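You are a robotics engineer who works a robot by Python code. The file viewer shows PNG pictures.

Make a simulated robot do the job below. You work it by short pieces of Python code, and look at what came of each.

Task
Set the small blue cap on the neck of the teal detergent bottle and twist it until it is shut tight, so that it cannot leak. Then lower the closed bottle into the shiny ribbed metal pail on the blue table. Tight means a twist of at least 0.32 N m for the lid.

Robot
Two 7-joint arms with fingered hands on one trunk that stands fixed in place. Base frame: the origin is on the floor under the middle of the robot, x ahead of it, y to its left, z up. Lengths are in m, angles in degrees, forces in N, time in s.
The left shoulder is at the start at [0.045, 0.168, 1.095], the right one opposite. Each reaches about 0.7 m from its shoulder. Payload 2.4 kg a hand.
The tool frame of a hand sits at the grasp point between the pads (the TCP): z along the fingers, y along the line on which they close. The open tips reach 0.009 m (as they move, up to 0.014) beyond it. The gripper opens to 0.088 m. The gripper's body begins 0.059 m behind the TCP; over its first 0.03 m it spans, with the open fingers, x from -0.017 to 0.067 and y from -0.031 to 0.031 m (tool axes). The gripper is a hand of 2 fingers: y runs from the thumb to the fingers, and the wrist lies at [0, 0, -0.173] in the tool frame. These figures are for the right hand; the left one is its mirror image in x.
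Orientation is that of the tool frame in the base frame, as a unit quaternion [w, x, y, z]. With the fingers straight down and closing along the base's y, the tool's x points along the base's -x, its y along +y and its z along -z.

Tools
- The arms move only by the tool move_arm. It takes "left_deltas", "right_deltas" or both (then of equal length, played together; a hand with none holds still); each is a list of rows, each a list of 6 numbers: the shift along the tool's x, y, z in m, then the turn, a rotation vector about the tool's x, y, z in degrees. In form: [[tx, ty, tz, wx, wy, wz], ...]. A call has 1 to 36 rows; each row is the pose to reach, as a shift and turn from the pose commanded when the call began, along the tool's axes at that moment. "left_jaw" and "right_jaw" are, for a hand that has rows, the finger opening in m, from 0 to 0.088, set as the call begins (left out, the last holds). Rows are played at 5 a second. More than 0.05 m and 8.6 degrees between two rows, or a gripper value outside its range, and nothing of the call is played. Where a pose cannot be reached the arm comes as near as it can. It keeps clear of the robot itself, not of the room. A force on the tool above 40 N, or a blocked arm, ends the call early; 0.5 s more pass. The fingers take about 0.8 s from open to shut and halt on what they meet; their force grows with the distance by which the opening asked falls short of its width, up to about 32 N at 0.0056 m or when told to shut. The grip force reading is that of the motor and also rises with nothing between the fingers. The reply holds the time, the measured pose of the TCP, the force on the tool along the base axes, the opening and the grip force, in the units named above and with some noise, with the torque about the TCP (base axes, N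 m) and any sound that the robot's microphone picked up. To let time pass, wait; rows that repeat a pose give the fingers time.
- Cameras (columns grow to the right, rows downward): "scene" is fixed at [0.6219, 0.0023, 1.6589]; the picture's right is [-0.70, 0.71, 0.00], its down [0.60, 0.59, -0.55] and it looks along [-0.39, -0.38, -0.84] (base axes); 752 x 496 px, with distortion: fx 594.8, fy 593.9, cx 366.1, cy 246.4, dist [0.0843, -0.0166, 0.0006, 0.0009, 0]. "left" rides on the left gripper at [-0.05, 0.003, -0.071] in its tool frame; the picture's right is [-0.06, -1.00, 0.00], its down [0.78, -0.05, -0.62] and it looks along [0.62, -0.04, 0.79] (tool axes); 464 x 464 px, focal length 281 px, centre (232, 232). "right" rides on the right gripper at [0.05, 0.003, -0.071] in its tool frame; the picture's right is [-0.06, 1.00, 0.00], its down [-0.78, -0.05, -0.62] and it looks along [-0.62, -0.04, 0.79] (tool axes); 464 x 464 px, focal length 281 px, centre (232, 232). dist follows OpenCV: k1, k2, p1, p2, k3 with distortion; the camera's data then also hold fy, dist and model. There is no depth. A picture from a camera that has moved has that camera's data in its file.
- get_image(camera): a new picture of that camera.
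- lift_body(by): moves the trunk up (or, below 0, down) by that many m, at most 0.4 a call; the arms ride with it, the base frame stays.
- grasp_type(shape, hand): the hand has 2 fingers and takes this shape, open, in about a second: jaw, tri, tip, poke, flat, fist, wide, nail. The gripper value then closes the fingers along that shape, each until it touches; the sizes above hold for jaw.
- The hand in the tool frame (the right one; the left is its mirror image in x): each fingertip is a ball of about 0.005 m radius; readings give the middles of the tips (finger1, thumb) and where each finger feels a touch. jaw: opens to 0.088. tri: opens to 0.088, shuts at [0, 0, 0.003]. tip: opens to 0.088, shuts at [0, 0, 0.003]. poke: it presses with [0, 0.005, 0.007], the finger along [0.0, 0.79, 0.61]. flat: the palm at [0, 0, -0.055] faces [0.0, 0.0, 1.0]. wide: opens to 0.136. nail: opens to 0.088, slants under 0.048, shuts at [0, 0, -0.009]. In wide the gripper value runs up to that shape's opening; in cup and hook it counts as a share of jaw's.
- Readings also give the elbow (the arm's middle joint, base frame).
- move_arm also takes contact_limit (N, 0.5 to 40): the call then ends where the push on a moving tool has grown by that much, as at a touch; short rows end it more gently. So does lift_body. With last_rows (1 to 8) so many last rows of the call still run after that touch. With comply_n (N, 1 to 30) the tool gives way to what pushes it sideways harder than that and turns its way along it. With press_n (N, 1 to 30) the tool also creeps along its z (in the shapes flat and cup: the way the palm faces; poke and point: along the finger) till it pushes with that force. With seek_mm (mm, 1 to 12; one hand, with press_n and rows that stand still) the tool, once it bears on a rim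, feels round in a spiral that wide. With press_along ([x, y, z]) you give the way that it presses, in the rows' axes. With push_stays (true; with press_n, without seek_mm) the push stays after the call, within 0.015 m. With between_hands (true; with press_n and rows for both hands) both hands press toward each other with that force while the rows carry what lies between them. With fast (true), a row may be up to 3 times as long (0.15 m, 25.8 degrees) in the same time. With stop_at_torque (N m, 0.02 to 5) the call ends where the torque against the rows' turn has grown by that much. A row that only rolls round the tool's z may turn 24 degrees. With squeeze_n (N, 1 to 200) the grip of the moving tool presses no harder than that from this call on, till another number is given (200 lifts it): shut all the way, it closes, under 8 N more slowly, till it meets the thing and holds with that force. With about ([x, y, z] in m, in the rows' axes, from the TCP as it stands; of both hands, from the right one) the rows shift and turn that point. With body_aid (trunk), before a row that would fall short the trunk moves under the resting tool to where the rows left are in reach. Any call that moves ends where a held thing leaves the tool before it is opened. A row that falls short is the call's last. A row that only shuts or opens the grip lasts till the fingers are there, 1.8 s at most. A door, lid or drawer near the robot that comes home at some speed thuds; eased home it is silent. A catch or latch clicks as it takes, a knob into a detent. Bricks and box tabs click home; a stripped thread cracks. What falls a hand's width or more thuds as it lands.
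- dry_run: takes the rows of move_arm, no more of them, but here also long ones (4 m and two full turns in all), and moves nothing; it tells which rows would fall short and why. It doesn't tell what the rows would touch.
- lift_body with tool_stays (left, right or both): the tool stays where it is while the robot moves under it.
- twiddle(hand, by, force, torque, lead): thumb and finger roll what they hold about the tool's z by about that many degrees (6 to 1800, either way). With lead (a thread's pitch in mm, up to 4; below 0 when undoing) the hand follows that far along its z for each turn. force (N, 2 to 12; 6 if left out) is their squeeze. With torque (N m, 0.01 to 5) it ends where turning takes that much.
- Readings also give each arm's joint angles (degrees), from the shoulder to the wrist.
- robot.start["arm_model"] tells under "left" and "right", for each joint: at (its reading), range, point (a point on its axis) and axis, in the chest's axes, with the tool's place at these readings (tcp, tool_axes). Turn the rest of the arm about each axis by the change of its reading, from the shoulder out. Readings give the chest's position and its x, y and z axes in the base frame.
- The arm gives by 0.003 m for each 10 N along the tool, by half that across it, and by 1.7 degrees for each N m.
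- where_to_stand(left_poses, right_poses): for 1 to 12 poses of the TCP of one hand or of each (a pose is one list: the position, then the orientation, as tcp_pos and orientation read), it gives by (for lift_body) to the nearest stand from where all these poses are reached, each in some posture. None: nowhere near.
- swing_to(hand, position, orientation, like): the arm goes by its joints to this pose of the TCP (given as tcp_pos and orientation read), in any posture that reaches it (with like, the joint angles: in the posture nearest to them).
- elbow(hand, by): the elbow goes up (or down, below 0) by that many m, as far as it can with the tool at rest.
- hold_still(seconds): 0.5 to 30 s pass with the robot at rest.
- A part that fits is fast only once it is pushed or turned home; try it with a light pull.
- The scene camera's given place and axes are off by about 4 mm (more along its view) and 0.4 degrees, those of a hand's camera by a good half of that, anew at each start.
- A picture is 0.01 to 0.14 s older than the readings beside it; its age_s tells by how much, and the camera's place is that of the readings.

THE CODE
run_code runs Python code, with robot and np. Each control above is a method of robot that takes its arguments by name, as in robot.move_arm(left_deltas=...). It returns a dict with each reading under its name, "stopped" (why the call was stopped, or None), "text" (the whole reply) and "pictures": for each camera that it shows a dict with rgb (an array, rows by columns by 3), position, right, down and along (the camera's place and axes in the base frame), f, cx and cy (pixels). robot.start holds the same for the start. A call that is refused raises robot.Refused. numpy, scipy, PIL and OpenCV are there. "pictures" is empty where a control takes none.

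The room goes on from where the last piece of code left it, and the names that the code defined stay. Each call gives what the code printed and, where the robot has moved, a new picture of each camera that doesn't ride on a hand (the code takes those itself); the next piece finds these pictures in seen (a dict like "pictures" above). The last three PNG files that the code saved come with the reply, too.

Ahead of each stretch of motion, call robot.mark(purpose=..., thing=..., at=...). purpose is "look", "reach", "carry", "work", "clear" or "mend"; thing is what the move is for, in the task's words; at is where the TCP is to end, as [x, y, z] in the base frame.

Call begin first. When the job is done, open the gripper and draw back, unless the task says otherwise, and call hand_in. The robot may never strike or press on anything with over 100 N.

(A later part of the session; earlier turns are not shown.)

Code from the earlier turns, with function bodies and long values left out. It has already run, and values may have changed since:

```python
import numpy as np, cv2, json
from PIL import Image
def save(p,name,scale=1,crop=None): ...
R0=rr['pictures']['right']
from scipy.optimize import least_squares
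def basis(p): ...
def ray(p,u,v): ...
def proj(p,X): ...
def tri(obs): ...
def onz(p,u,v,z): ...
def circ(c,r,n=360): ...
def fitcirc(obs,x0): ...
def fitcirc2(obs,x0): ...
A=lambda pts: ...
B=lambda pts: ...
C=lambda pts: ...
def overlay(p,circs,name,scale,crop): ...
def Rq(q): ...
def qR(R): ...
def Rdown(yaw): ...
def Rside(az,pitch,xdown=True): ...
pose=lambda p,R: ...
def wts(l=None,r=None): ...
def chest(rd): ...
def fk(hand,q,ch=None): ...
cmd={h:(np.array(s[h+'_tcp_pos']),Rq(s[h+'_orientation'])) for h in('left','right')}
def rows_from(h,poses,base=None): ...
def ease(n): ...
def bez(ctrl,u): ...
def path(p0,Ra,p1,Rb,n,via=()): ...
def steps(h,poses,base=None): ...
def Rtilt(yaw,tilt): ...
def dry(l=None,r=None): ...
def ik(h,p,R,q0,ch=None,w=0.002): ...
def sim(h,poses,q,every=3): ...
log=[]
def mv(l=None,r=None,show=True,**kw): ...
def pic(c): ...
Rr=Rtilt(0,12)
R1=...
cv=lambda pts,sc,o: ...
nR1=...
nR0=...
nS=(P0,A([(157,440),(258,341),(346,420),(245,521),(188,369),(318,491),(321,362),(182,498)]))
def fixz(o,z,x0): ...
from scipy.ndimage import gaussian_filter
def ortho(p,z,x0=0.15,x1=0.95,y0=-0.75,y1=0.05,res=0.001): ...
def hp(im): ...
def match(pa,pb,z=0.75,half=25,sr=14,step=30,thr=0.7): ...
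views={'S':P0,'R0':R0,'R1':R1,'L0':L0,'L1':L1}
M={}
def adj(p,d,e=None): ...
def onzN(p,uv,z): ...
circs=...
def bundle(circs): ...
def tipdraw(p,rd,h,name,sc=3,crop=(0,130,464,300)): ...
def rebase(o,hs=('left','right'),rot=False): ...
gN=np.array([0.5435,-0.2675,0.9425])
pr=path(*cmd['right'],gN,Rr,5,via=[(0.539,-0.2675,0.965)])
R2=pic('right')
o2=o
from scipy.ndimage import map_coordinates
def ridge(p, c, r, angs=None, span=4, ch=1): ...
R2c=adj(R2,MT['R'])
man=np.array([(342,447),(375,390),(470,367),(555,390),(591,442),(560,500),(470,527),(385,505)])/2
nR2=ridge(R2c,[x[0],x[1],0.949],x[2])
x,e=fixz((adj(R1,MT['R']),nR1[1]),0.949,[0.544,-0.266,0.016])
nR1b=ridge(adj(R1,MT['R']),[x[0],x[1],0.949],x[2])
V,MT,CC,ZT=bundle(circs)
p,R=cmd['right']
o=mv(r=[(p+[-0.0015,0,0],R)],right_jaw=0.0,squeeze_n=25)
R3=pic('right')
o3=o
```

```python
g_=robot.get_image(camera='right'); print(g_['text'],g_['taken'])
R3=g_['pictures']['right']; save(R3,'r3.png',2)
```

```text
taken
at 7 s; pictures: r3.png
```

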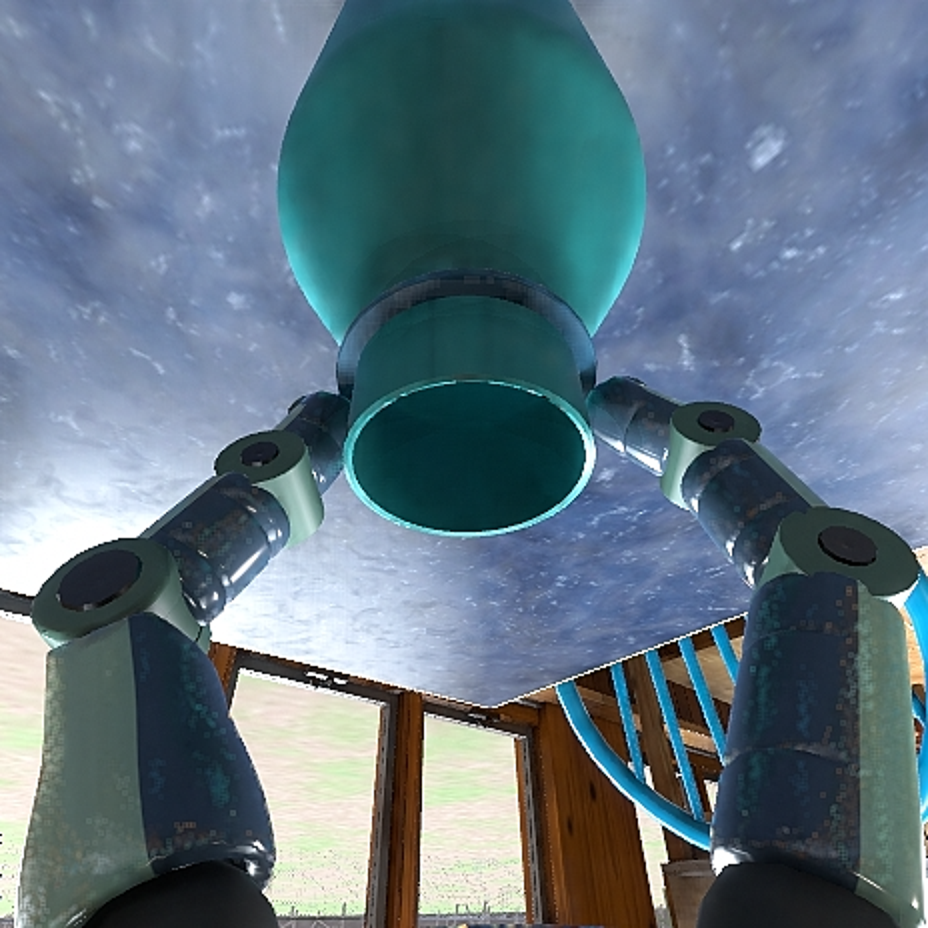

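```python
p,R=cmd['right']; pgrasp=p.copy()
robot.mark(purpose='carry',thing='teal detergent bottle',at=[0.45,-0.15,0.9425])
o=mv(r=[(p+[0,0,dz],R) for dz in (0.001,0.004,0.009,0.014)])
R4=pic('right'); L4=pic('left'); save(R4,'r4.png',2); save(L4,'l4.png',2); o4=o
```

```text
clock: 8.3
left_tcp_pos: [0.4243, -0.0711, 0.8534]
left_orientation: [0.477, 0.474, 0.655, -0.343]
left_wrist_force: [0.0, -0.9, 0.8]
left_torque: [0.02, 0.01, -0.01]
left_gripper_width: 0.0879
left_finger_force: 0.1
left_shape: jaw
left_fingertips: [[0.0001, 0.0493, 0.0028], [0.0005, -0.0505, 0.003]]
left_joint angles: [75.2, 33.2, -103.1, 97.7, -130.6, -3.2, -71.7]
left_elbow: [0.2681, 0.2944, 1.0057]
right_tcp_pos: [0.5438, -0.2676, 0.9562]
right_orientation: [0.104, -0.002, 0.995, 0.0]
right_wrist_force: [0.0, -0.1, -4.2]
right_torque: [-0.01, 0.01, 0.02]
right_gripper_width: 0.028
right_finger_force: 24.9
right_shape: jaw
right_fingertips: [[0.0003, 0.0192, 0.0023], [0.0009, -0.0186, 0.0019]]
right_touch: [[0.0003, 0.0172, 0.003], [0.0, -0.0148, 0.0026]]
right_joint angles: [-57.4, 145.1, 42.1, 64.3, 120.9, -62.0, -73.7]
right_elbow: [0.2587, -0.307, 1.1826]
right joints allow a turn about the tool's z of: [240.0, -100.0]
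trunk travel left (down, up): [-0.325, 0.525]
chest position: [0.0291, -0.0011, 1.0974]
chest axes: [[0.9946, 0.0001, -0.1034], [0.0, 1.0, 0.0007], [0.1034, -0.0007, 0.9946]]
at 9 s; pictures: scene, r4.png, l4.png
```

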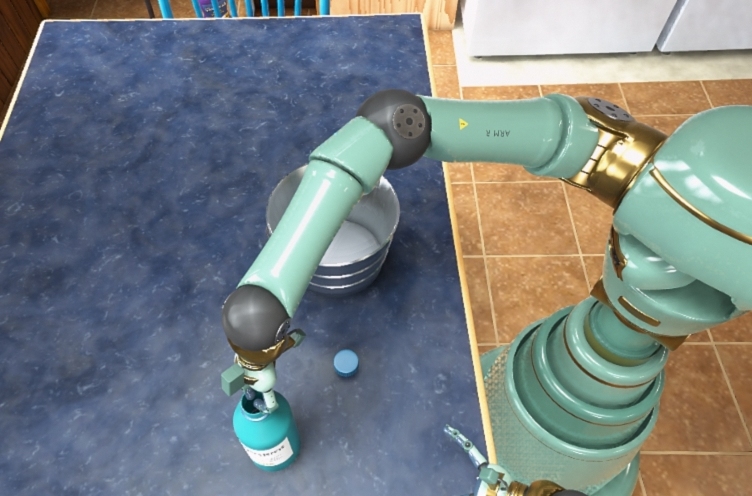

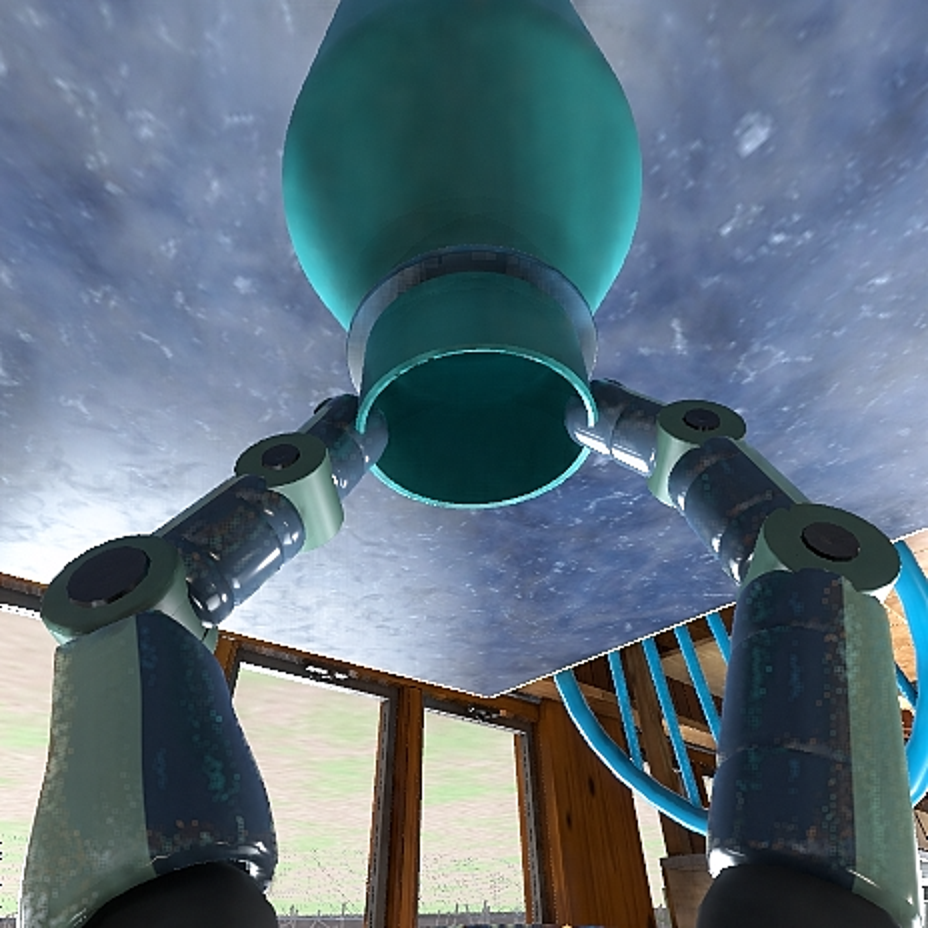

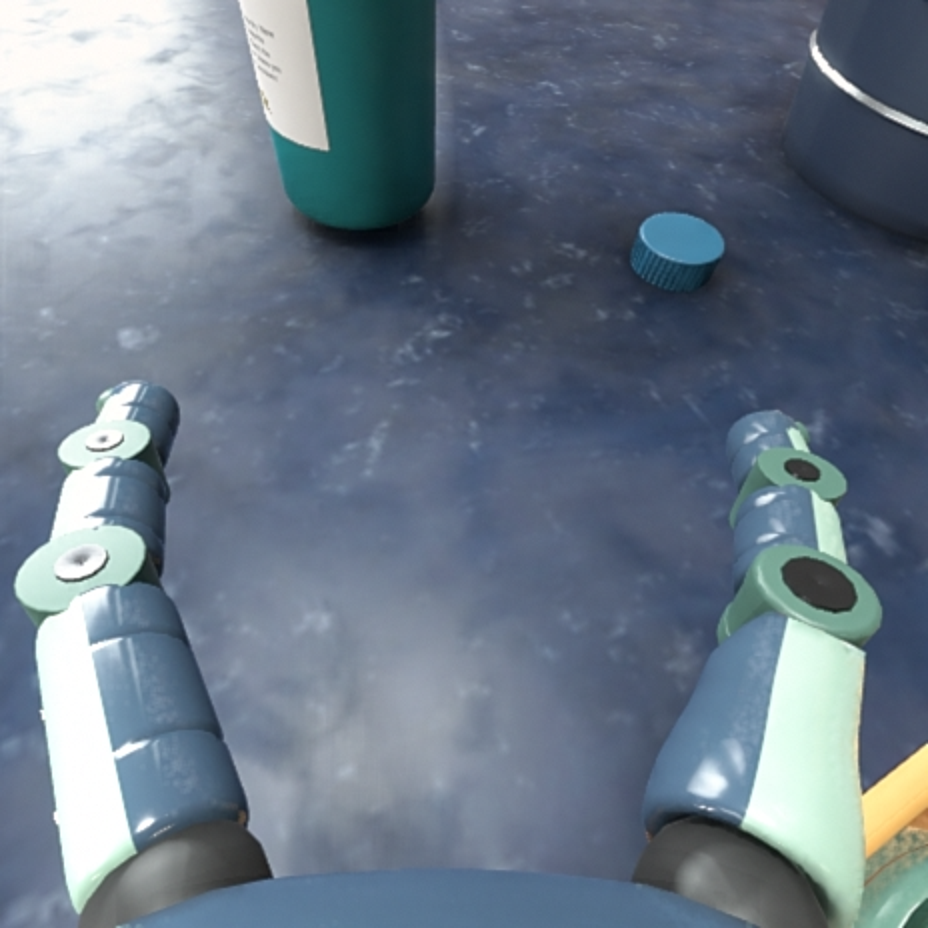

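```python
def rimfit(p,x0,r=0.0163,angs=None,it=2):
    pc=adj(p,MT['R']); x=np.array(x0,float)
    for _ in range(it):
        pts=ridge(pc,x,r,angs)
        f=lambda x:np.linalg.norm(onzN(pc,pts,x[2])[:,:2]-x[:2],axis=1)-r
        rr=least_squares(f,x,loss='soft_l1',f_scale=0.0002,x_scale=.001); x=rr.x
    return x,np.sqrt(np.mean(rr.fun**2)),len(pts)
def manfit(p,pts,r,x0):
    pc=adj(p,MT['R'])
    rr=least_squares(lambda x:np.linalg.norm(onzN(pc,pts,x[2])[:,:2]-x[:2],axis=1)-r,x0,x_scale=.001); return rr.x
angs=list(range(-60,61,10))+list(range(120,241,10))
x3=manfit(R3,np.array([(346,455),(470,378),(592,452),(470,533),(385,400),(555,400)])/2,0.0163,[0.544,-0.266,0.949]); x3=rimfit(R3,x3,angs=angs); print(x3)
x4=manfit(R4,np.array([(360,420),(478,347),(596,418),(475,505),(400,368),(560,370)])/2,0.0163,[0.544,-0.266,0.96]); x4=rimfit(R4,x4,angs=angs); print(x4)
R4b=pic('right'); print(rimfit(R4b,x4[0],angs=angs))
print('rim-TCP before',x3[0]-o3['right_tcp_pos'],'after',x4[0]-o4['right_tcp_pos'])
save(R4b,'a.png',5,(140,110,340,280))
```

```text
(array([ 0.5453, -0.2663,  0.9481]), np.float64(0.00015349720194274613), 26)
(array([ 0.5443, -0.2648,  0.9566]), np.float64(0.00022972270691804935), 26)
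(array([ 0.544 , -0.2659,  0.956 ]), np.float64(0.0007958008333573054), 13)
rim-TCP before [0.0007 0.0016 0.0058] after [0.0005 0.0028 0.0004]
at 9 s; pictures: a.png
```

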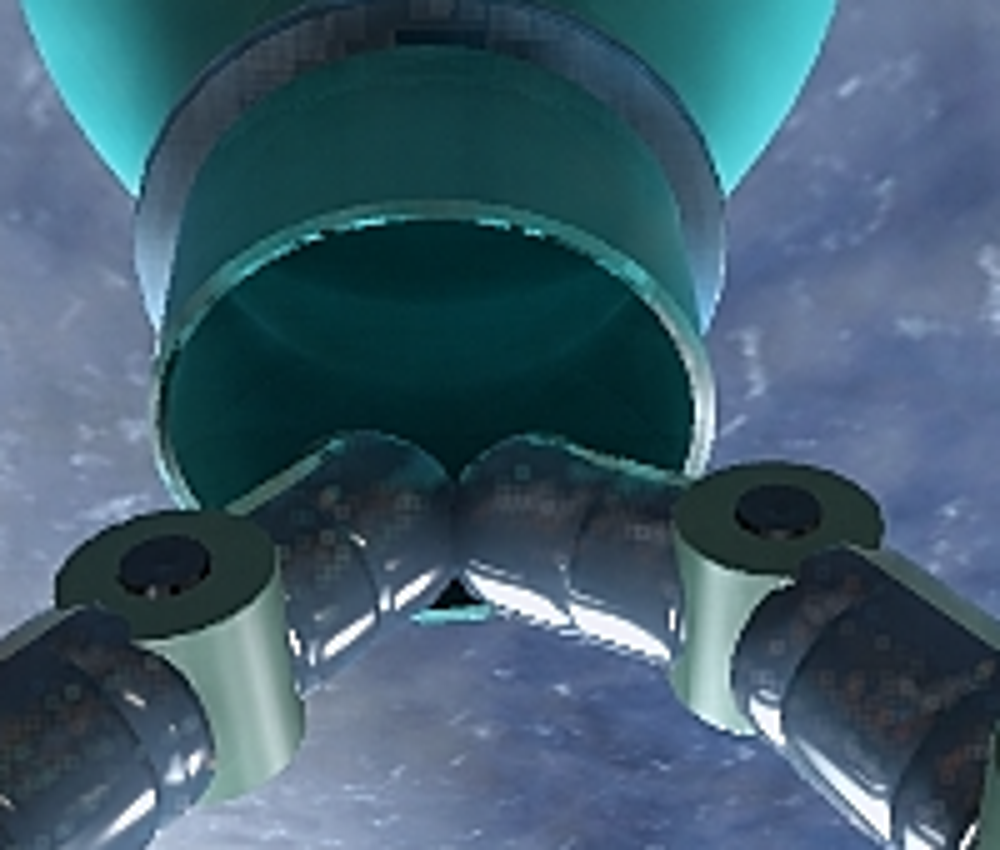

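```python
R5=pic('right'); L5=pic('left'); S5=pic('scene'); save(R5,'r5.png',2); save(L5,'l5.png',2); save(S5,'s5.png',5,(170,320,370,490))
print(R5['position'],R4b['position'])
```

```text
[ 0.4804 -0.2645  1.0162] [ 0.4804 -0.2645  1.0162]
at 9 s; pictures: r5.png, l5.png, s5.png
```

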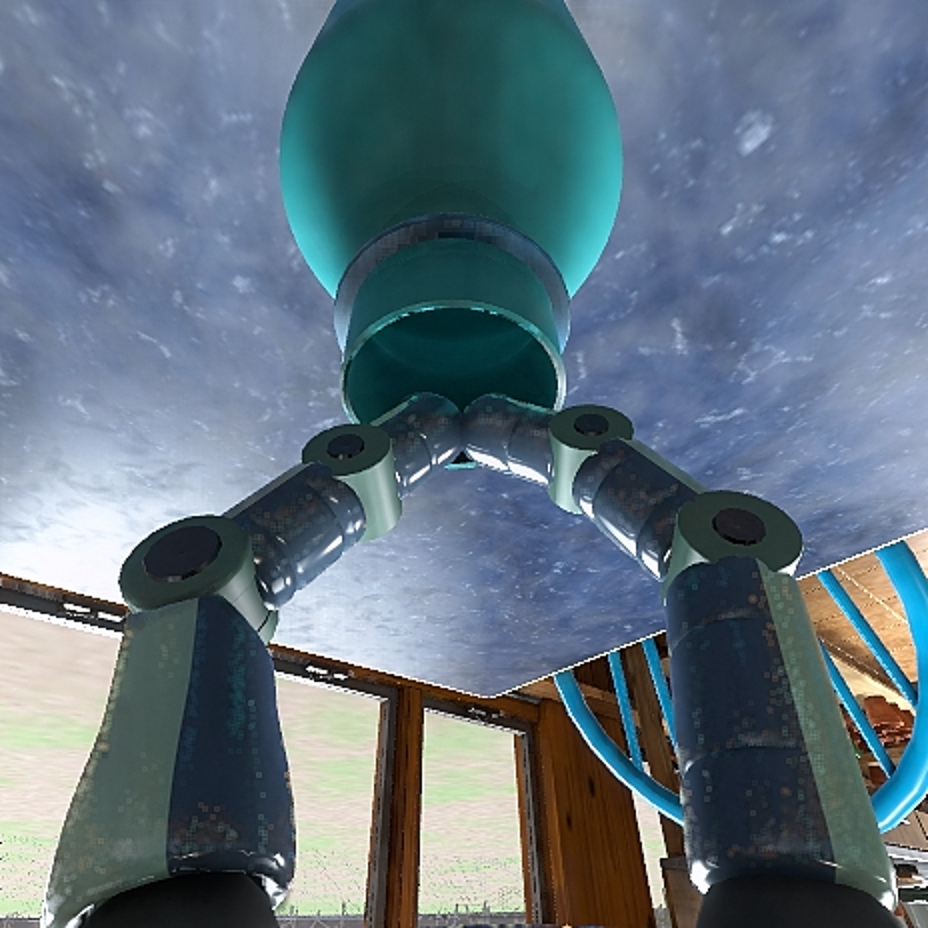

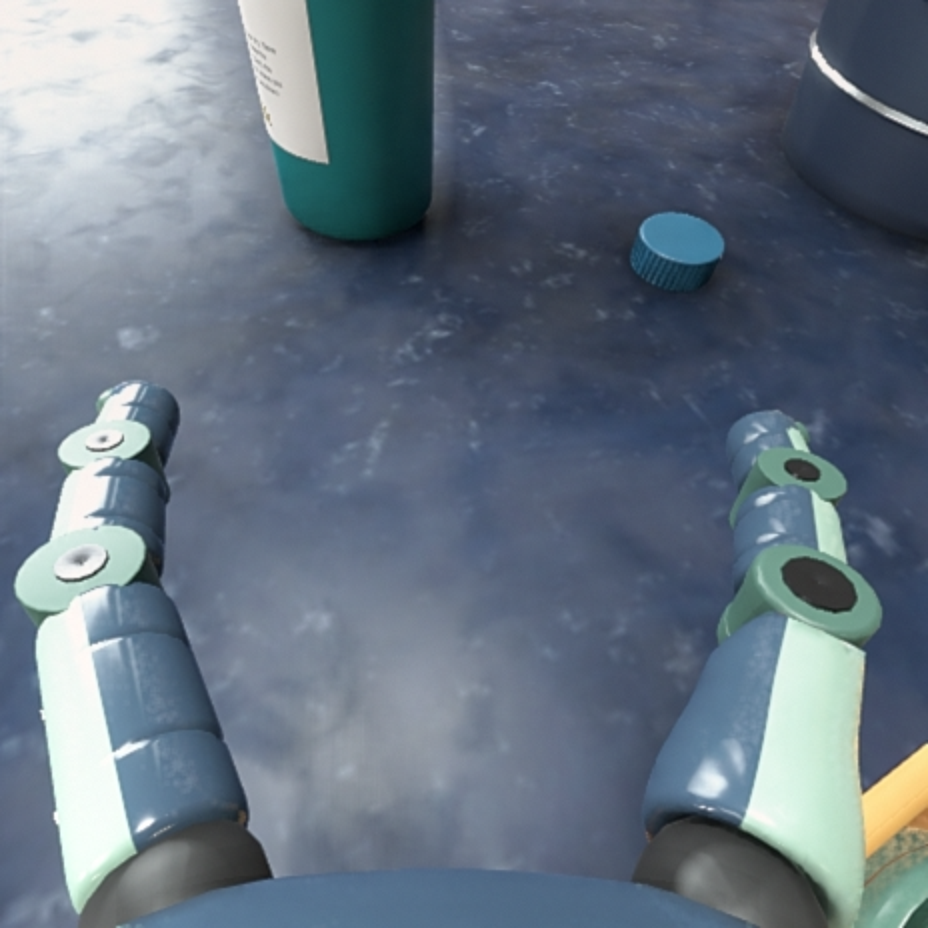

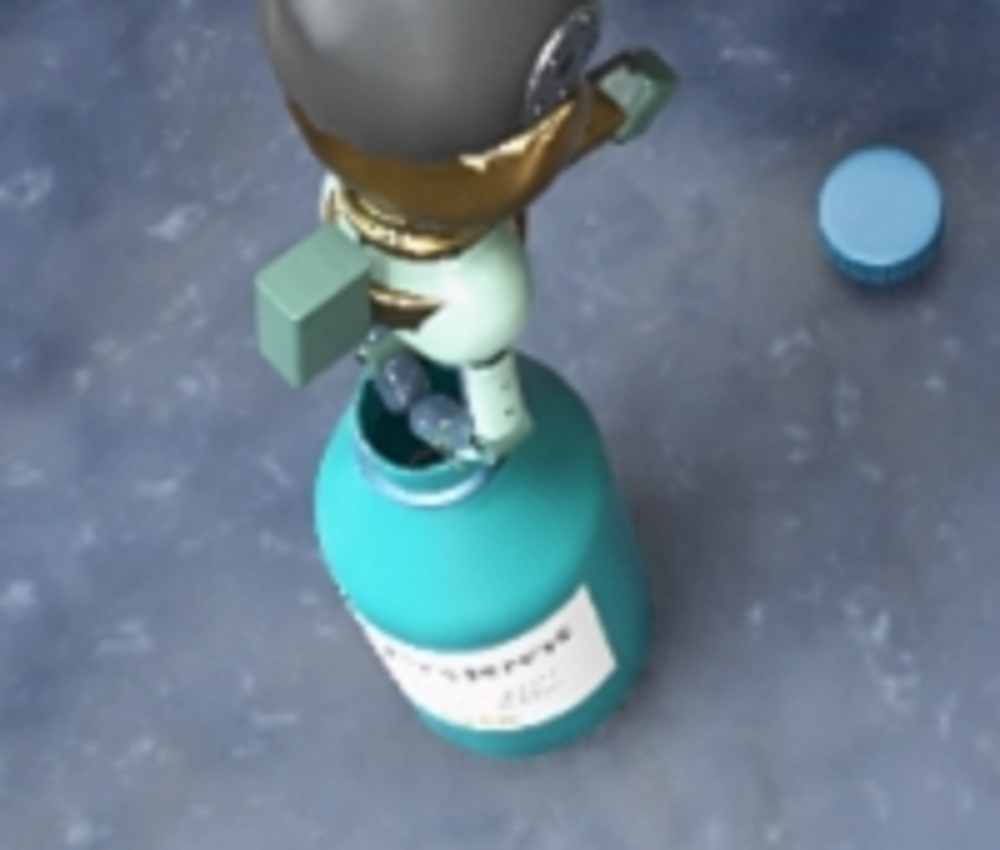

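```python
x5=manfit(R5,np.array([(343,385),(452,303),(563,385),(380,328),(525,328),(460,464)])/2,0.0163,[0.544,-0.266,0.949])
x5=rimfit(R5,x5,angs=list(range(95,266,10))); print(x5)
pc=adj(R2,MT['R']); c=rimfit(R2,[0.5434,-0.2658,0.949])[0]; print(c)
cs=[(c,0.0168,'red'),((c[0],c[1],c[2]-0.016),0.0168,'yellow'),((c[0],c[1],c[2]-0.016),0.020,'yellow'),((c[0],c[1],c[2]-0.03),0.0168,'magenta')]
g=R2.copy(); im=np.clip(R2['rgb'].astype(float)*2.2,0,255).astype(np.uint8); pc2=dict(pc); pc2['rgb']=im
overlay(pc2,cs,'a.png',6,(150,90,310,275))
overlay(adj(R0,MT['R']),[],'b.png',16,(310,235,375,300))
```

```text
(array([ 0.5428, -0.2678,  0.9503]), np.float64(0.0003295054950159502), 17)
[ 0.5449 -0.2658  0.9477]
at 9 s; pictures: a.png, b.png
```

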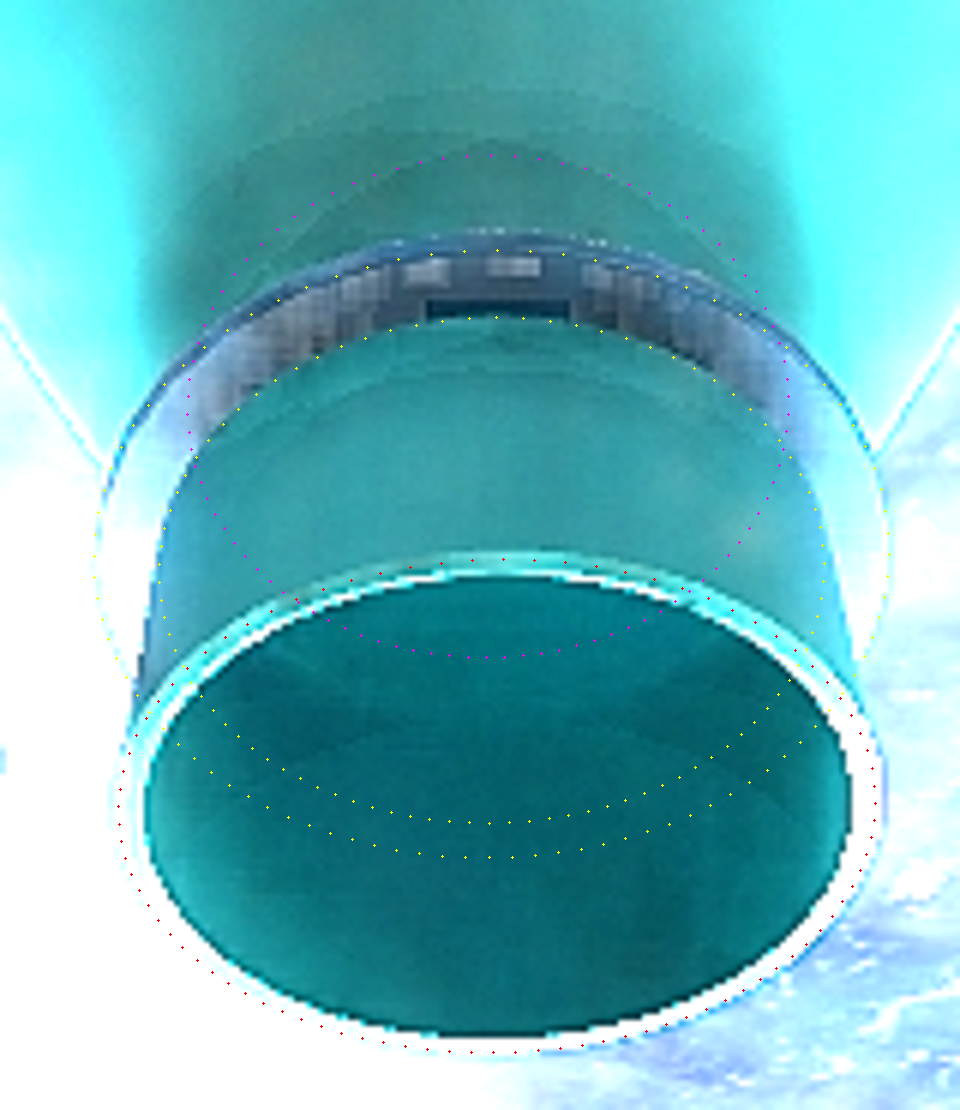

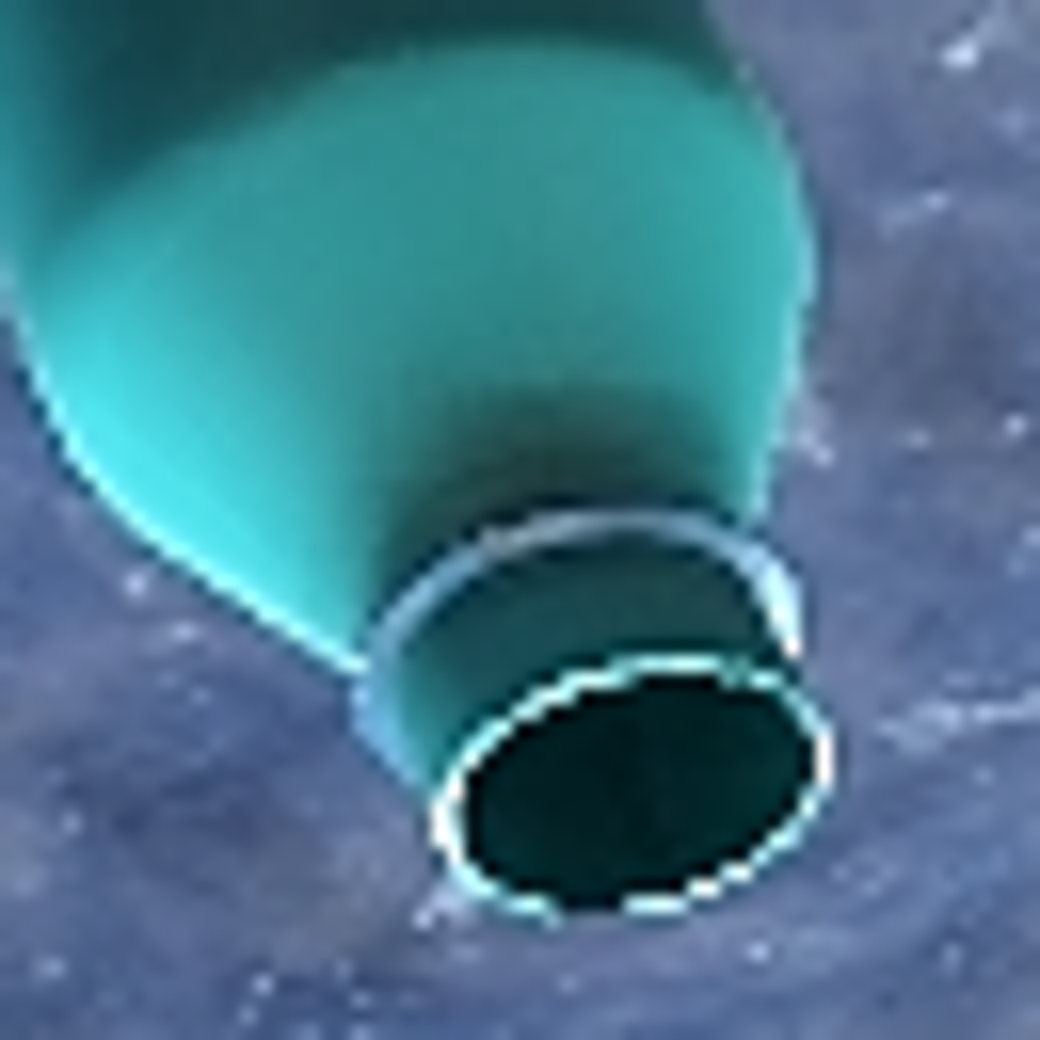

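```python
p,R=cmd['right']; off=np.array(o4['right_tcp_pos'])-p; print('offset',off)
tgt=np.array([0.544,-0.2688,0.939])-off
robot.mark(purpose='mend',thing='teal detergent bottle',at=[0.544,-0.2688,0.939])
o=mv(r=[(p+[0,0,dz],R) for dz in (0.003,0.005,0.005)],right_jaw=0.05,squeeze_n=200,show=False)
print(o['right_gripper_width'],o['right_wrist_force'],o['stopped'])
if o['right_gripper_width']>0.044:
    o=mv(r=path(*cmd['right'],tgt,R,4))
R6=pic('right'); save(R6,'r6.png',2); o6=o
```

```text
offset [ 0.0018 -0.0001 -0.0003]
0.052 [-0.9, 0.2, 0.2] None
clock: 11.4
left_tcp_pos: [0.4242, -0.0711, 0.8534]
left_orientation: [0.477, 0.474, 0.655, -0.343]
left_wrist_force: [0.0, -0.1, 0.2]
left_torque: [-0.02, -0.01, 0.04]
left_gripper_width: 0.0879
left_finger_force: 0.1
left_shape: jaw
left_fingertips: [[0.0001, 0.0493, 0.0028], [0.0005, -0.0505, 0.003]]
left_joint angles: [75.2, 33.2, -103.2, 97.6, -130.6, -3.2, -71.7]
left_elbow: [0.2679, 0.2926, 1.0092]
right_tcp_pos: [0.5441, -0.269, 0.9389]
right_orientation: [0.104, -0.001, 0.995, -0.001]
right_wrist_force: [0.4, 1.5, -0.9]
right_torque: [0.0, 0.04, 0.02]
right_gripper_width: 0.0514
right_finger_force: 0.0
right_shape: jaw
right_fingertips: [[-0.0005, 0.0297, 0.0033], [-0.0005, -0.0312, 0.0033]]
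right_joint angles: [-59.4, 144.9, 41.9, 64.5, 120.2, -59.9, -73.4]
right_elbow: [0.2609, -0.3071, 1.1742]
right joints allow a turn about the tool's z of: [240.0, -100.0]
trunk travel left (down, up): [-0.325, 0.525]
chest position: [0.0287, -0.001, 1.0974]
chest axes: [[0.9947, 0.0001, -0.103], [0.0, 1.0, 0.0005], [0.103, -0.0005, 0.9947]]
at 11 s; pictures: scene, r6.png
```

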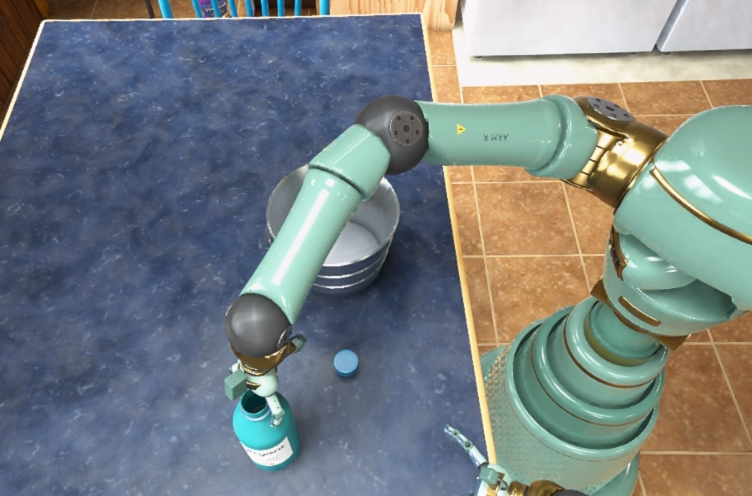

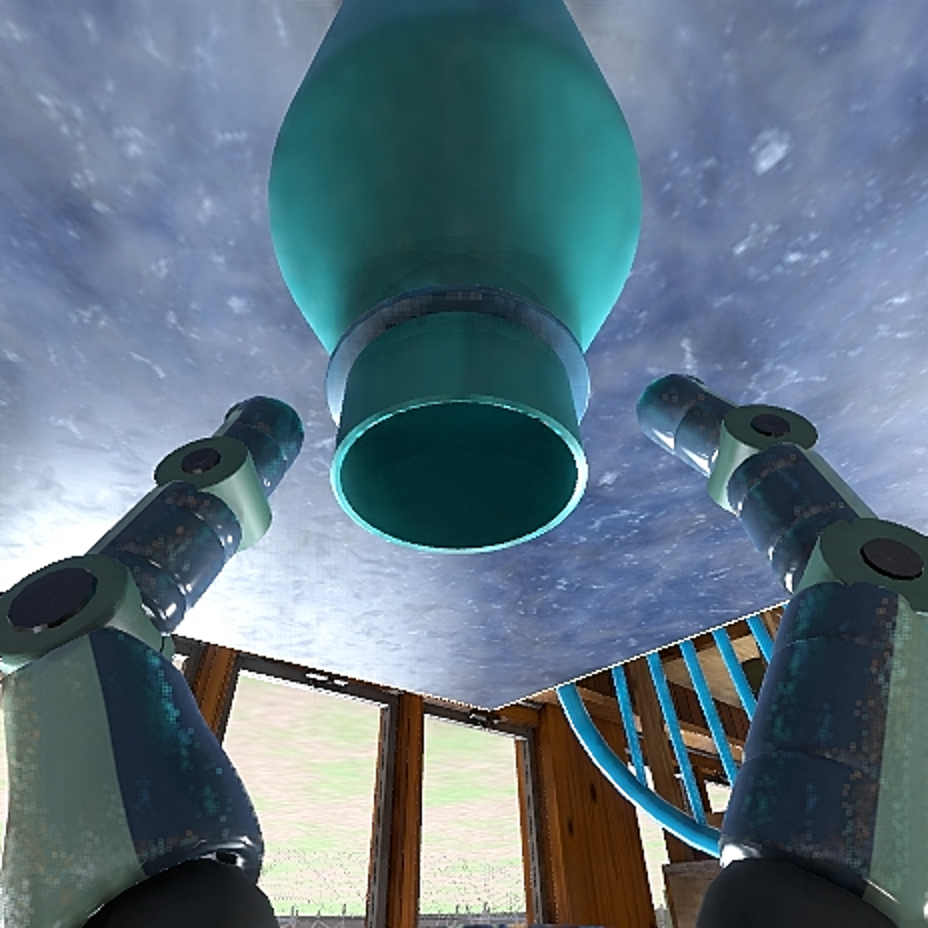

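```python
x6=manfit(R6,np.array([(334,475),(462,400),(585,472),(458,550),(375,422),(548,422)])/2,0.0163,[0.544,-0.268,0.949]); x6=rimfit(R6,x6); print(x6,x6[0]-o6['right_tcp_pos'])
def brief(o,h='right'):
    print(o['clock'],o['stopped'],{k[len(h)+1:]:o[k] for k in o if k.startswith(h+'_') and k[len(h)+1:] not in('shape','elbow')},{k:o[k] for k in o if 'sound' in k or 'hear' in k or 'micro' in k})
p,R=cmd['right']
o=mv(r=[(p,R)],right_jaw=0.0,squeeze_n=24,show=False); brief(o)
if o['right_finger_force']<20:
    o=robot.hold_still(seconds=0.5); brief(o)
R7=pic('right'); save(R7,'r7.png',2); o7=o
```

```text
(array([ 0.5454, -0.2683,  0.9466]), np.float64(0.00017687361291328027), 36) [0.0013 0.0007 0.0077]
13.0 None {'tcp_pos': [0.543, -0.2709, 0.9391], 'orientation': [0.104, -0.001, 0.995, -0.001], 'wrist_force': [-0.5, -0.4, 0.2], 'mean force': [-0.01, -0.16, 0.23], 'torque': [-0.01, -0.02, 0.07], 'gripper_width': 0.0276, 'finger_force': 23.6, 'fingertips': [[-0.0002, 0.0185, 0.0033], [0.0003, -0.0189, 0.0029]], 'touch': [[0.0002, 0.0162, 0.0029], [-0.0004, -0.0168, 0.0035]], 'joint angles': [-59.5, 144.9, 41.9, 64.4, 120.2, -59.9, -73.6]} {}
at 13 s; pictures: scene, r7.png
```

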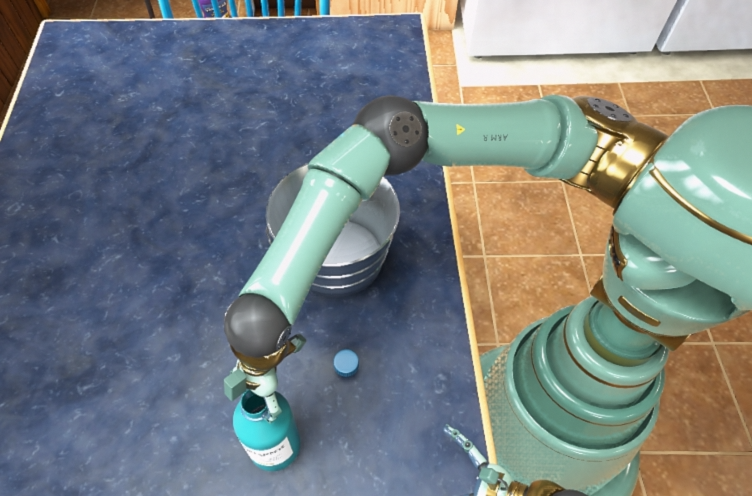

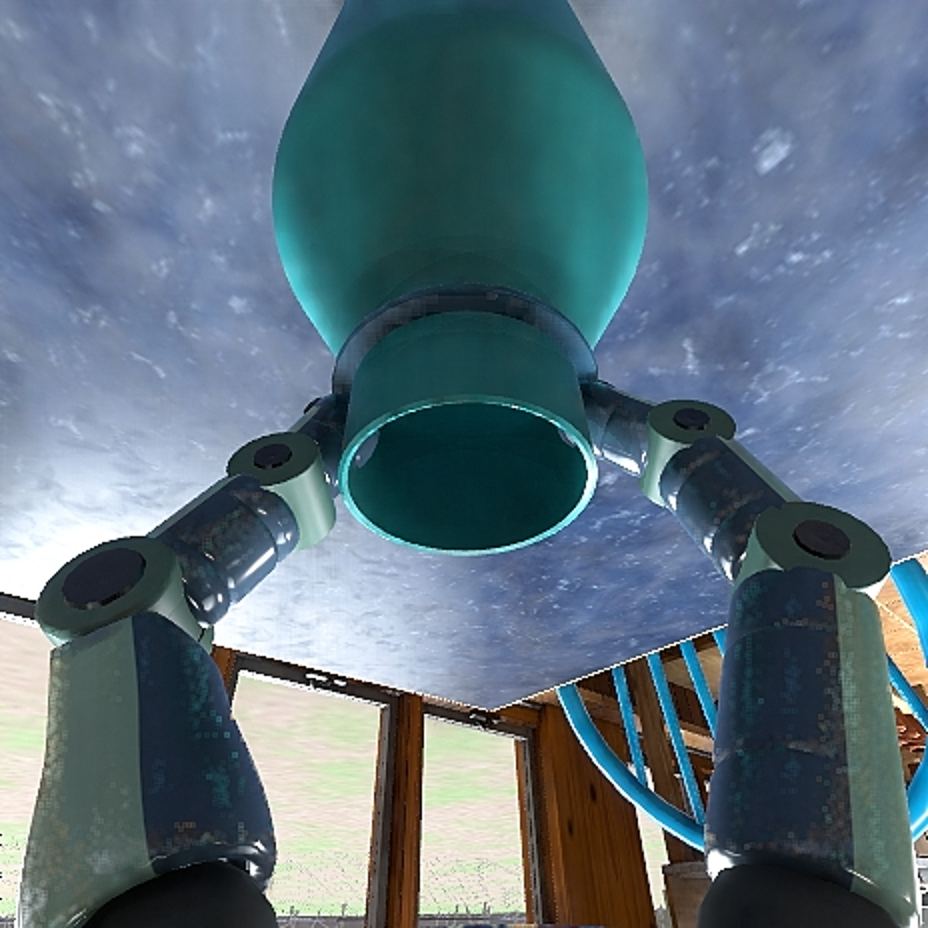

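```python
angs=list(range(-60,61,10))+list(range(120,241,10))
x7=rimfit(R7,x6[0]+[0,-0.0005,0],angs=angs); rel7=x7[0]-o7['right_tcp_pos']; print(x7,rel7)
p,R=cmd['right']; pgrasp=p.copy()
robot.mark(purpose='carry',thing='teal detergent bottle',at=[0.45,-0.15,0.939])
o=mv(r=[(p+[0,0,dz],R) for dz in (0.002,0.005,0.008)],show=False); brief(o); o8=o
R8=pic('right')
def rimsearch(p,x0,angs):
    best=None
    for dz in (0,-0.0015,-0.003,-0.0045,-0.006):
        try: r=rimfit(p,x0+[0,0,dz],angs=angs)
        except Exception: continue
        sc=r[1]*(len(angs)/max(r[2],1))**3
        if best is None or sc<best[0]: best=(sc,r)
    return best[1]
x8=rimsearch(R8,np.array(o['right_tcp_pos'])+rel7,angs); print(x8,x8[0]-o['right_tcp_pos'])
slip=rel7[2]-(x8[0]-o['right_tcp_pos'])[2]; print('slip',slip)
if slip>0.0025:
    o=mv(r=[(pgrasp+[0,0,slip+0.002],R),(pgrasp+[0,0,slip],R)],show=False); brief(o)
R8b=pic('right')
Image.fromarray(np.hstack([x['rgb'][120:300,140:330] for x in (R7,R8,R8b)])).resize((1710,540),Image.BICUBIC).save('a.png')
```

```text
(array([ 0.5445, -0.2678,  0.9493]), np.float64(0.00034805352588750956), 13) [0.0015 0.0031 0.0102]
14.2 None {'tcp_pos': [0.5441, -0.2687, 0.9461], 'orientation': [0.104, -0.001, 0.995, -0.001], 'wrist_force': [-0.7, 0.8, -3.7], 'torque': [0.02, 0.0, 0.01], 'gripper_width': 0.0276, 'finger_force': 23.6, 'fingertips': [[-0.0002, 0.0185, 0.0033], [0.0003, -0.0189, 0.0029]], 'touch': [[-0.0004, 0.0165, 0.003], [-0.0003, -0.0169, 0.003]], 'joint angles': [-58.6, 144.8, 42.1, 64.6, 120.3, -60.8, -73.5]} {}
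(array([ 0.5452, -0.2665,  0.9562]), np.float64(0.0001739427529977851), 26) [0.0011 0.0022 0.0101]
slip 0.00011250415241281786
at 14 s; pictures: scene, a.png
```

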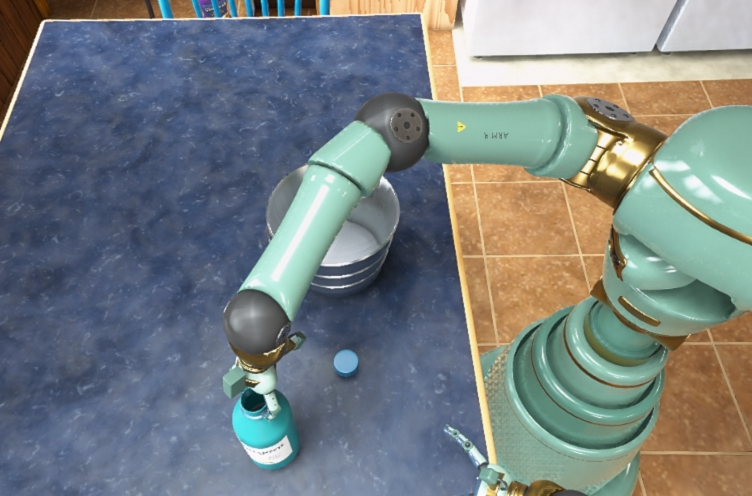

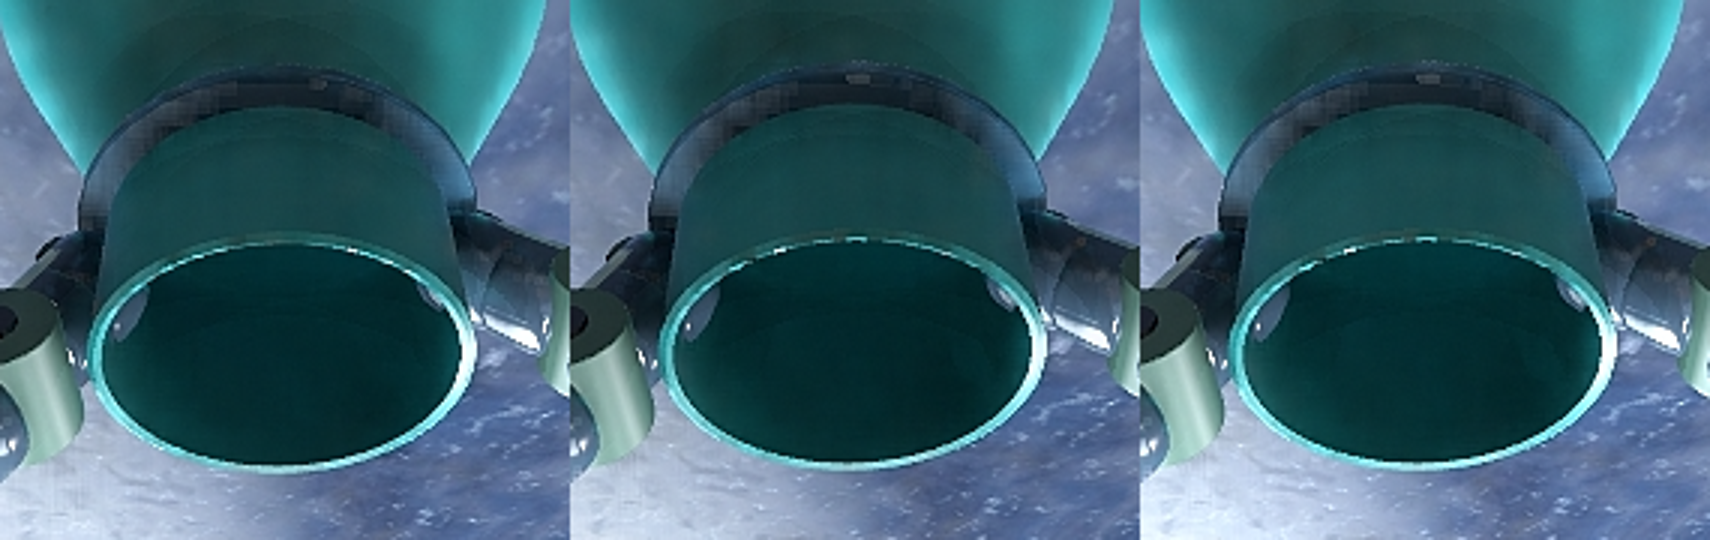

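```python
p,R=cmd['right']
end=np.array([0.45-0.001,-0.15,pgrasp[2]])
pr=path(p,R,end+[0,0,0.008],R,11,via=[(p+end)/2+[0,0,0.02]])+[(end+[0,0,dz],R) for dz in (0.004,0.001,0)]
print(steps('right',pr),dry(r=pr)['text'])
o=mv(r=pr); o9=o
R9=pic('right'); L9=pic('left'); save(R9,'r9.png',2); save(L9,'l9.png',2)
```

```text
(np.float64(0.0192), np.float64(0.0)) every row is in reach
right fingertips at the last pose, as now bent (base frame): [[0.452, -0.132, 0.936], [0.452, -0.169, 0.936]]
clock: 17.2
left_tcp_pos: [0.4243, -0.071, 0.8534]
left_orientation: [0.477, 0.475, 0.655, -0.344]
left_wrist_force: [-0.3, -0.3, -1.3]
left_torque: [0.02, 0.01, 0.02]
left_gripper_width: 0.0879
left_finger_force: 0.0
left_shape: jaw
left_fingertips: [[0.0001, 0.0493, 0.0028], [0.0005, -0.0505, 0.003]]
left_joint angles: [75.5, 33.3, -103.0, 98.1, -130.5, -2.9, -71.6]
left_elbow: [0.265, 0.2947, 1.0064]
right_tcp_pos: [0.4505, -0.1504, 0.9389]
right_orientation: [0.104, -0.001, 0.995, -0.001]
right_wrist_force: [0.1, 0.1, -2.7]
right_torque: [0.0, -0.02, -0.03]
right_gripper_width: 0.0276
right_finger_force: 23.9
right_shape: jaw
right_fingertips: [[-0.0002, 0.0185, 0.0033], [-0.0008, -0.0188, 0.0019]]
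right_touch: [[-0.0002, 0.0156, 0.0027], [0.0005, -0.0168, 0.0019]]
right_joint angles: [-50.0, 143.7, 46.2, 103.5, 102.3, -57.5, -33.4]
right_elbow: [0.2433, -0.3146, 1.2088]
right joints allow a turn about the tool's z of: [200.0, -140.0]
trunk travel left (down, up): [-0.325, 0.525]
chest position: [0.0288, -0.0002, 1.0947]
chest axes: [[0.9945, 0.0, -0.1043], [0.0, 1.0, 0.0004], [0.1043, -0.0004, 0.9945]]
at 17 s; pictures: scene, r9.png, l9.png
```

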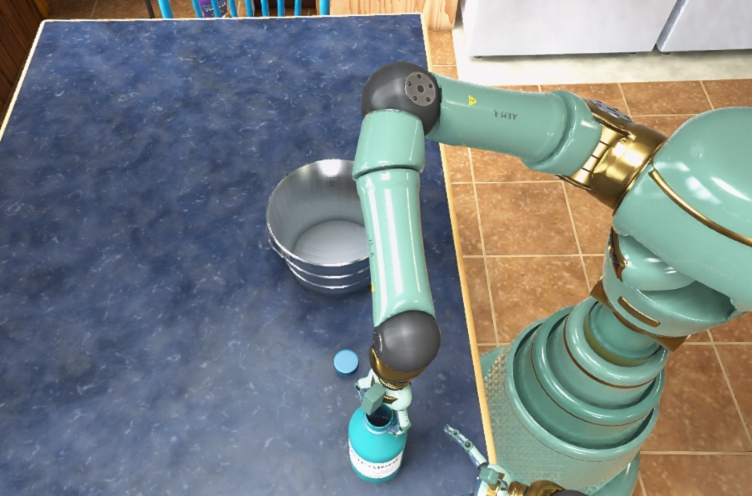

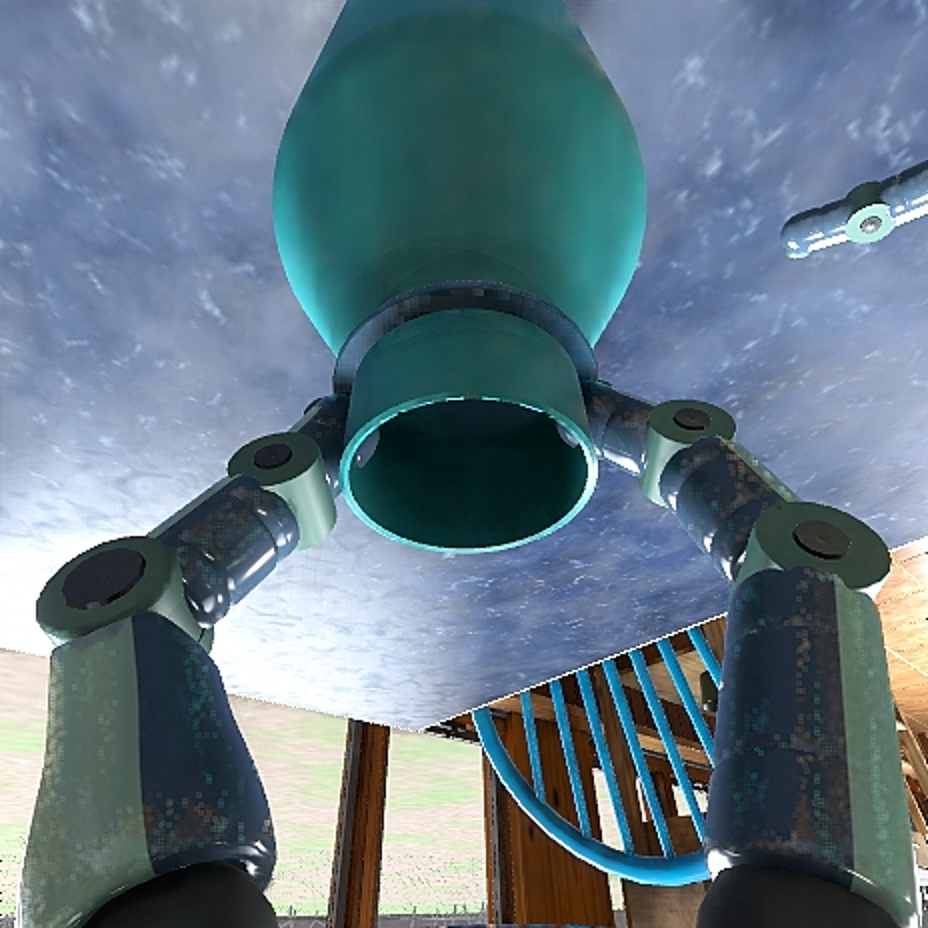

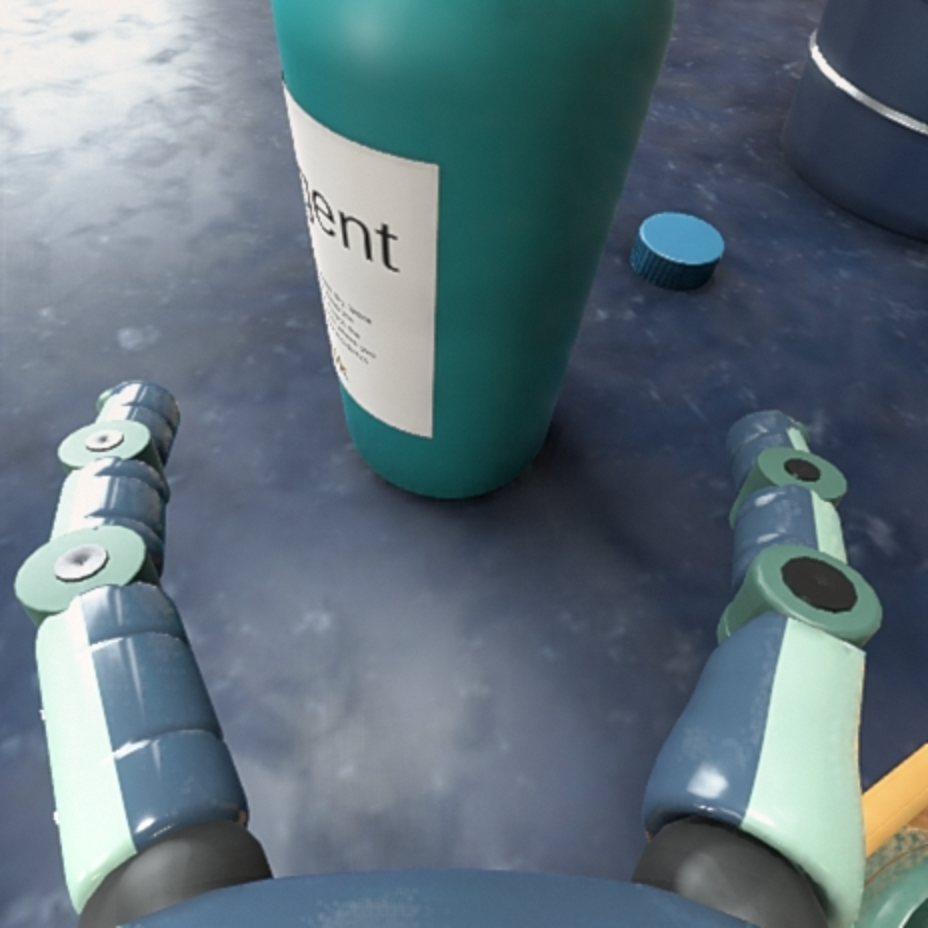

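```python
Lc=adj(L9,MT['L'])
def edge_x(p,v,u0,w=8,ch=0):
    g=gaussian_filter(p['rgb'].astype(float),(0.8,0.6,0)); row=g[v,u0-w:u0+w+1]; d=np.linalg.norm(np.diff(row,axis=0),axis=1); i=np.argmax(d); 
    lo,hi=max(i-1,0),min(i+2,len(d)); return u0-w+1+np.sum(np.arange(lo,hi)*d[lo:hi])/d[lo:hi].sum(),v+.5
le=[edge_x(L9,v,int(141+(v-40)*31/160),4) for v in (25,32,205,212)]; re=[edge_x(L9,v,int(320-(v-55)*42.5/145),5) for v in (60,90,120,150,180,200)]
print(le,re)
azl=[np.degrees(np.arctan2(*ray(Lc,*q)[1][1::-1])) for q in le]; azr=[np.degrees(np.arctan2(*ray(Lc,*q)[1][1::-1])) for q in re]
print(np.round(azl,2),np.round(azr,2))
am=(np.mean(azl)+np.mean(azr))/2; hf=abs(np.mean(azl)-np.mean(azr))/2
x9=rimfit(R9,np.array(o9['right_tcp_pos'])+[0.0011,0.0022,0.0101],angs=angs); print(x9)
c=x9[0]; dv=c[:2]-Lc['position'][:2]; print('az',am,np.degrees(np.arctan2(dv[1],dv[0])),'r',np.linalg.norm(dv)*np.sin(np.radians(hf)),np.linalg.norm(dv))
print('axis by left',Lc['position'][:2]+np.linalg.norm(dv)*np.array([np.cos(np.radians(am)),np.sin(np.radians(am))]))
```

```text
[(np.float64(139.99249625737346), 25.5), (np.float64(141.11724191593643), 32.5), (np.float64(172.03778838693893), 205.5), (np.float64(173.14941889645027), 212.5)] [(np.float64(322.02917827626857), 60.5), (np.float64(312.1004722410317), 90.5), (np.float64(302.92779181795254), 120.5), (np.float64(293.81580467472884), 150.5), (np.float64(284.012455902531), 180.5), (np.float64(278.0931150572701), 200.5)]
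[-56.3  -56.27 -55.94 -55.87] [-88.99 -88.84 -88.82 -88.81 -88.62 -88.64]
(array([ 0.4472, -0.1481,  0.9521]), np.float64(0.0005243818192000149), 17)
az -72.43983673112527 -74.57448642704387 r 0.037574361962111176 0.13349559641087058
axis by left [ 0.4519 -0.1467]
at 17 s; pictures: none, as the robot has not moved
```

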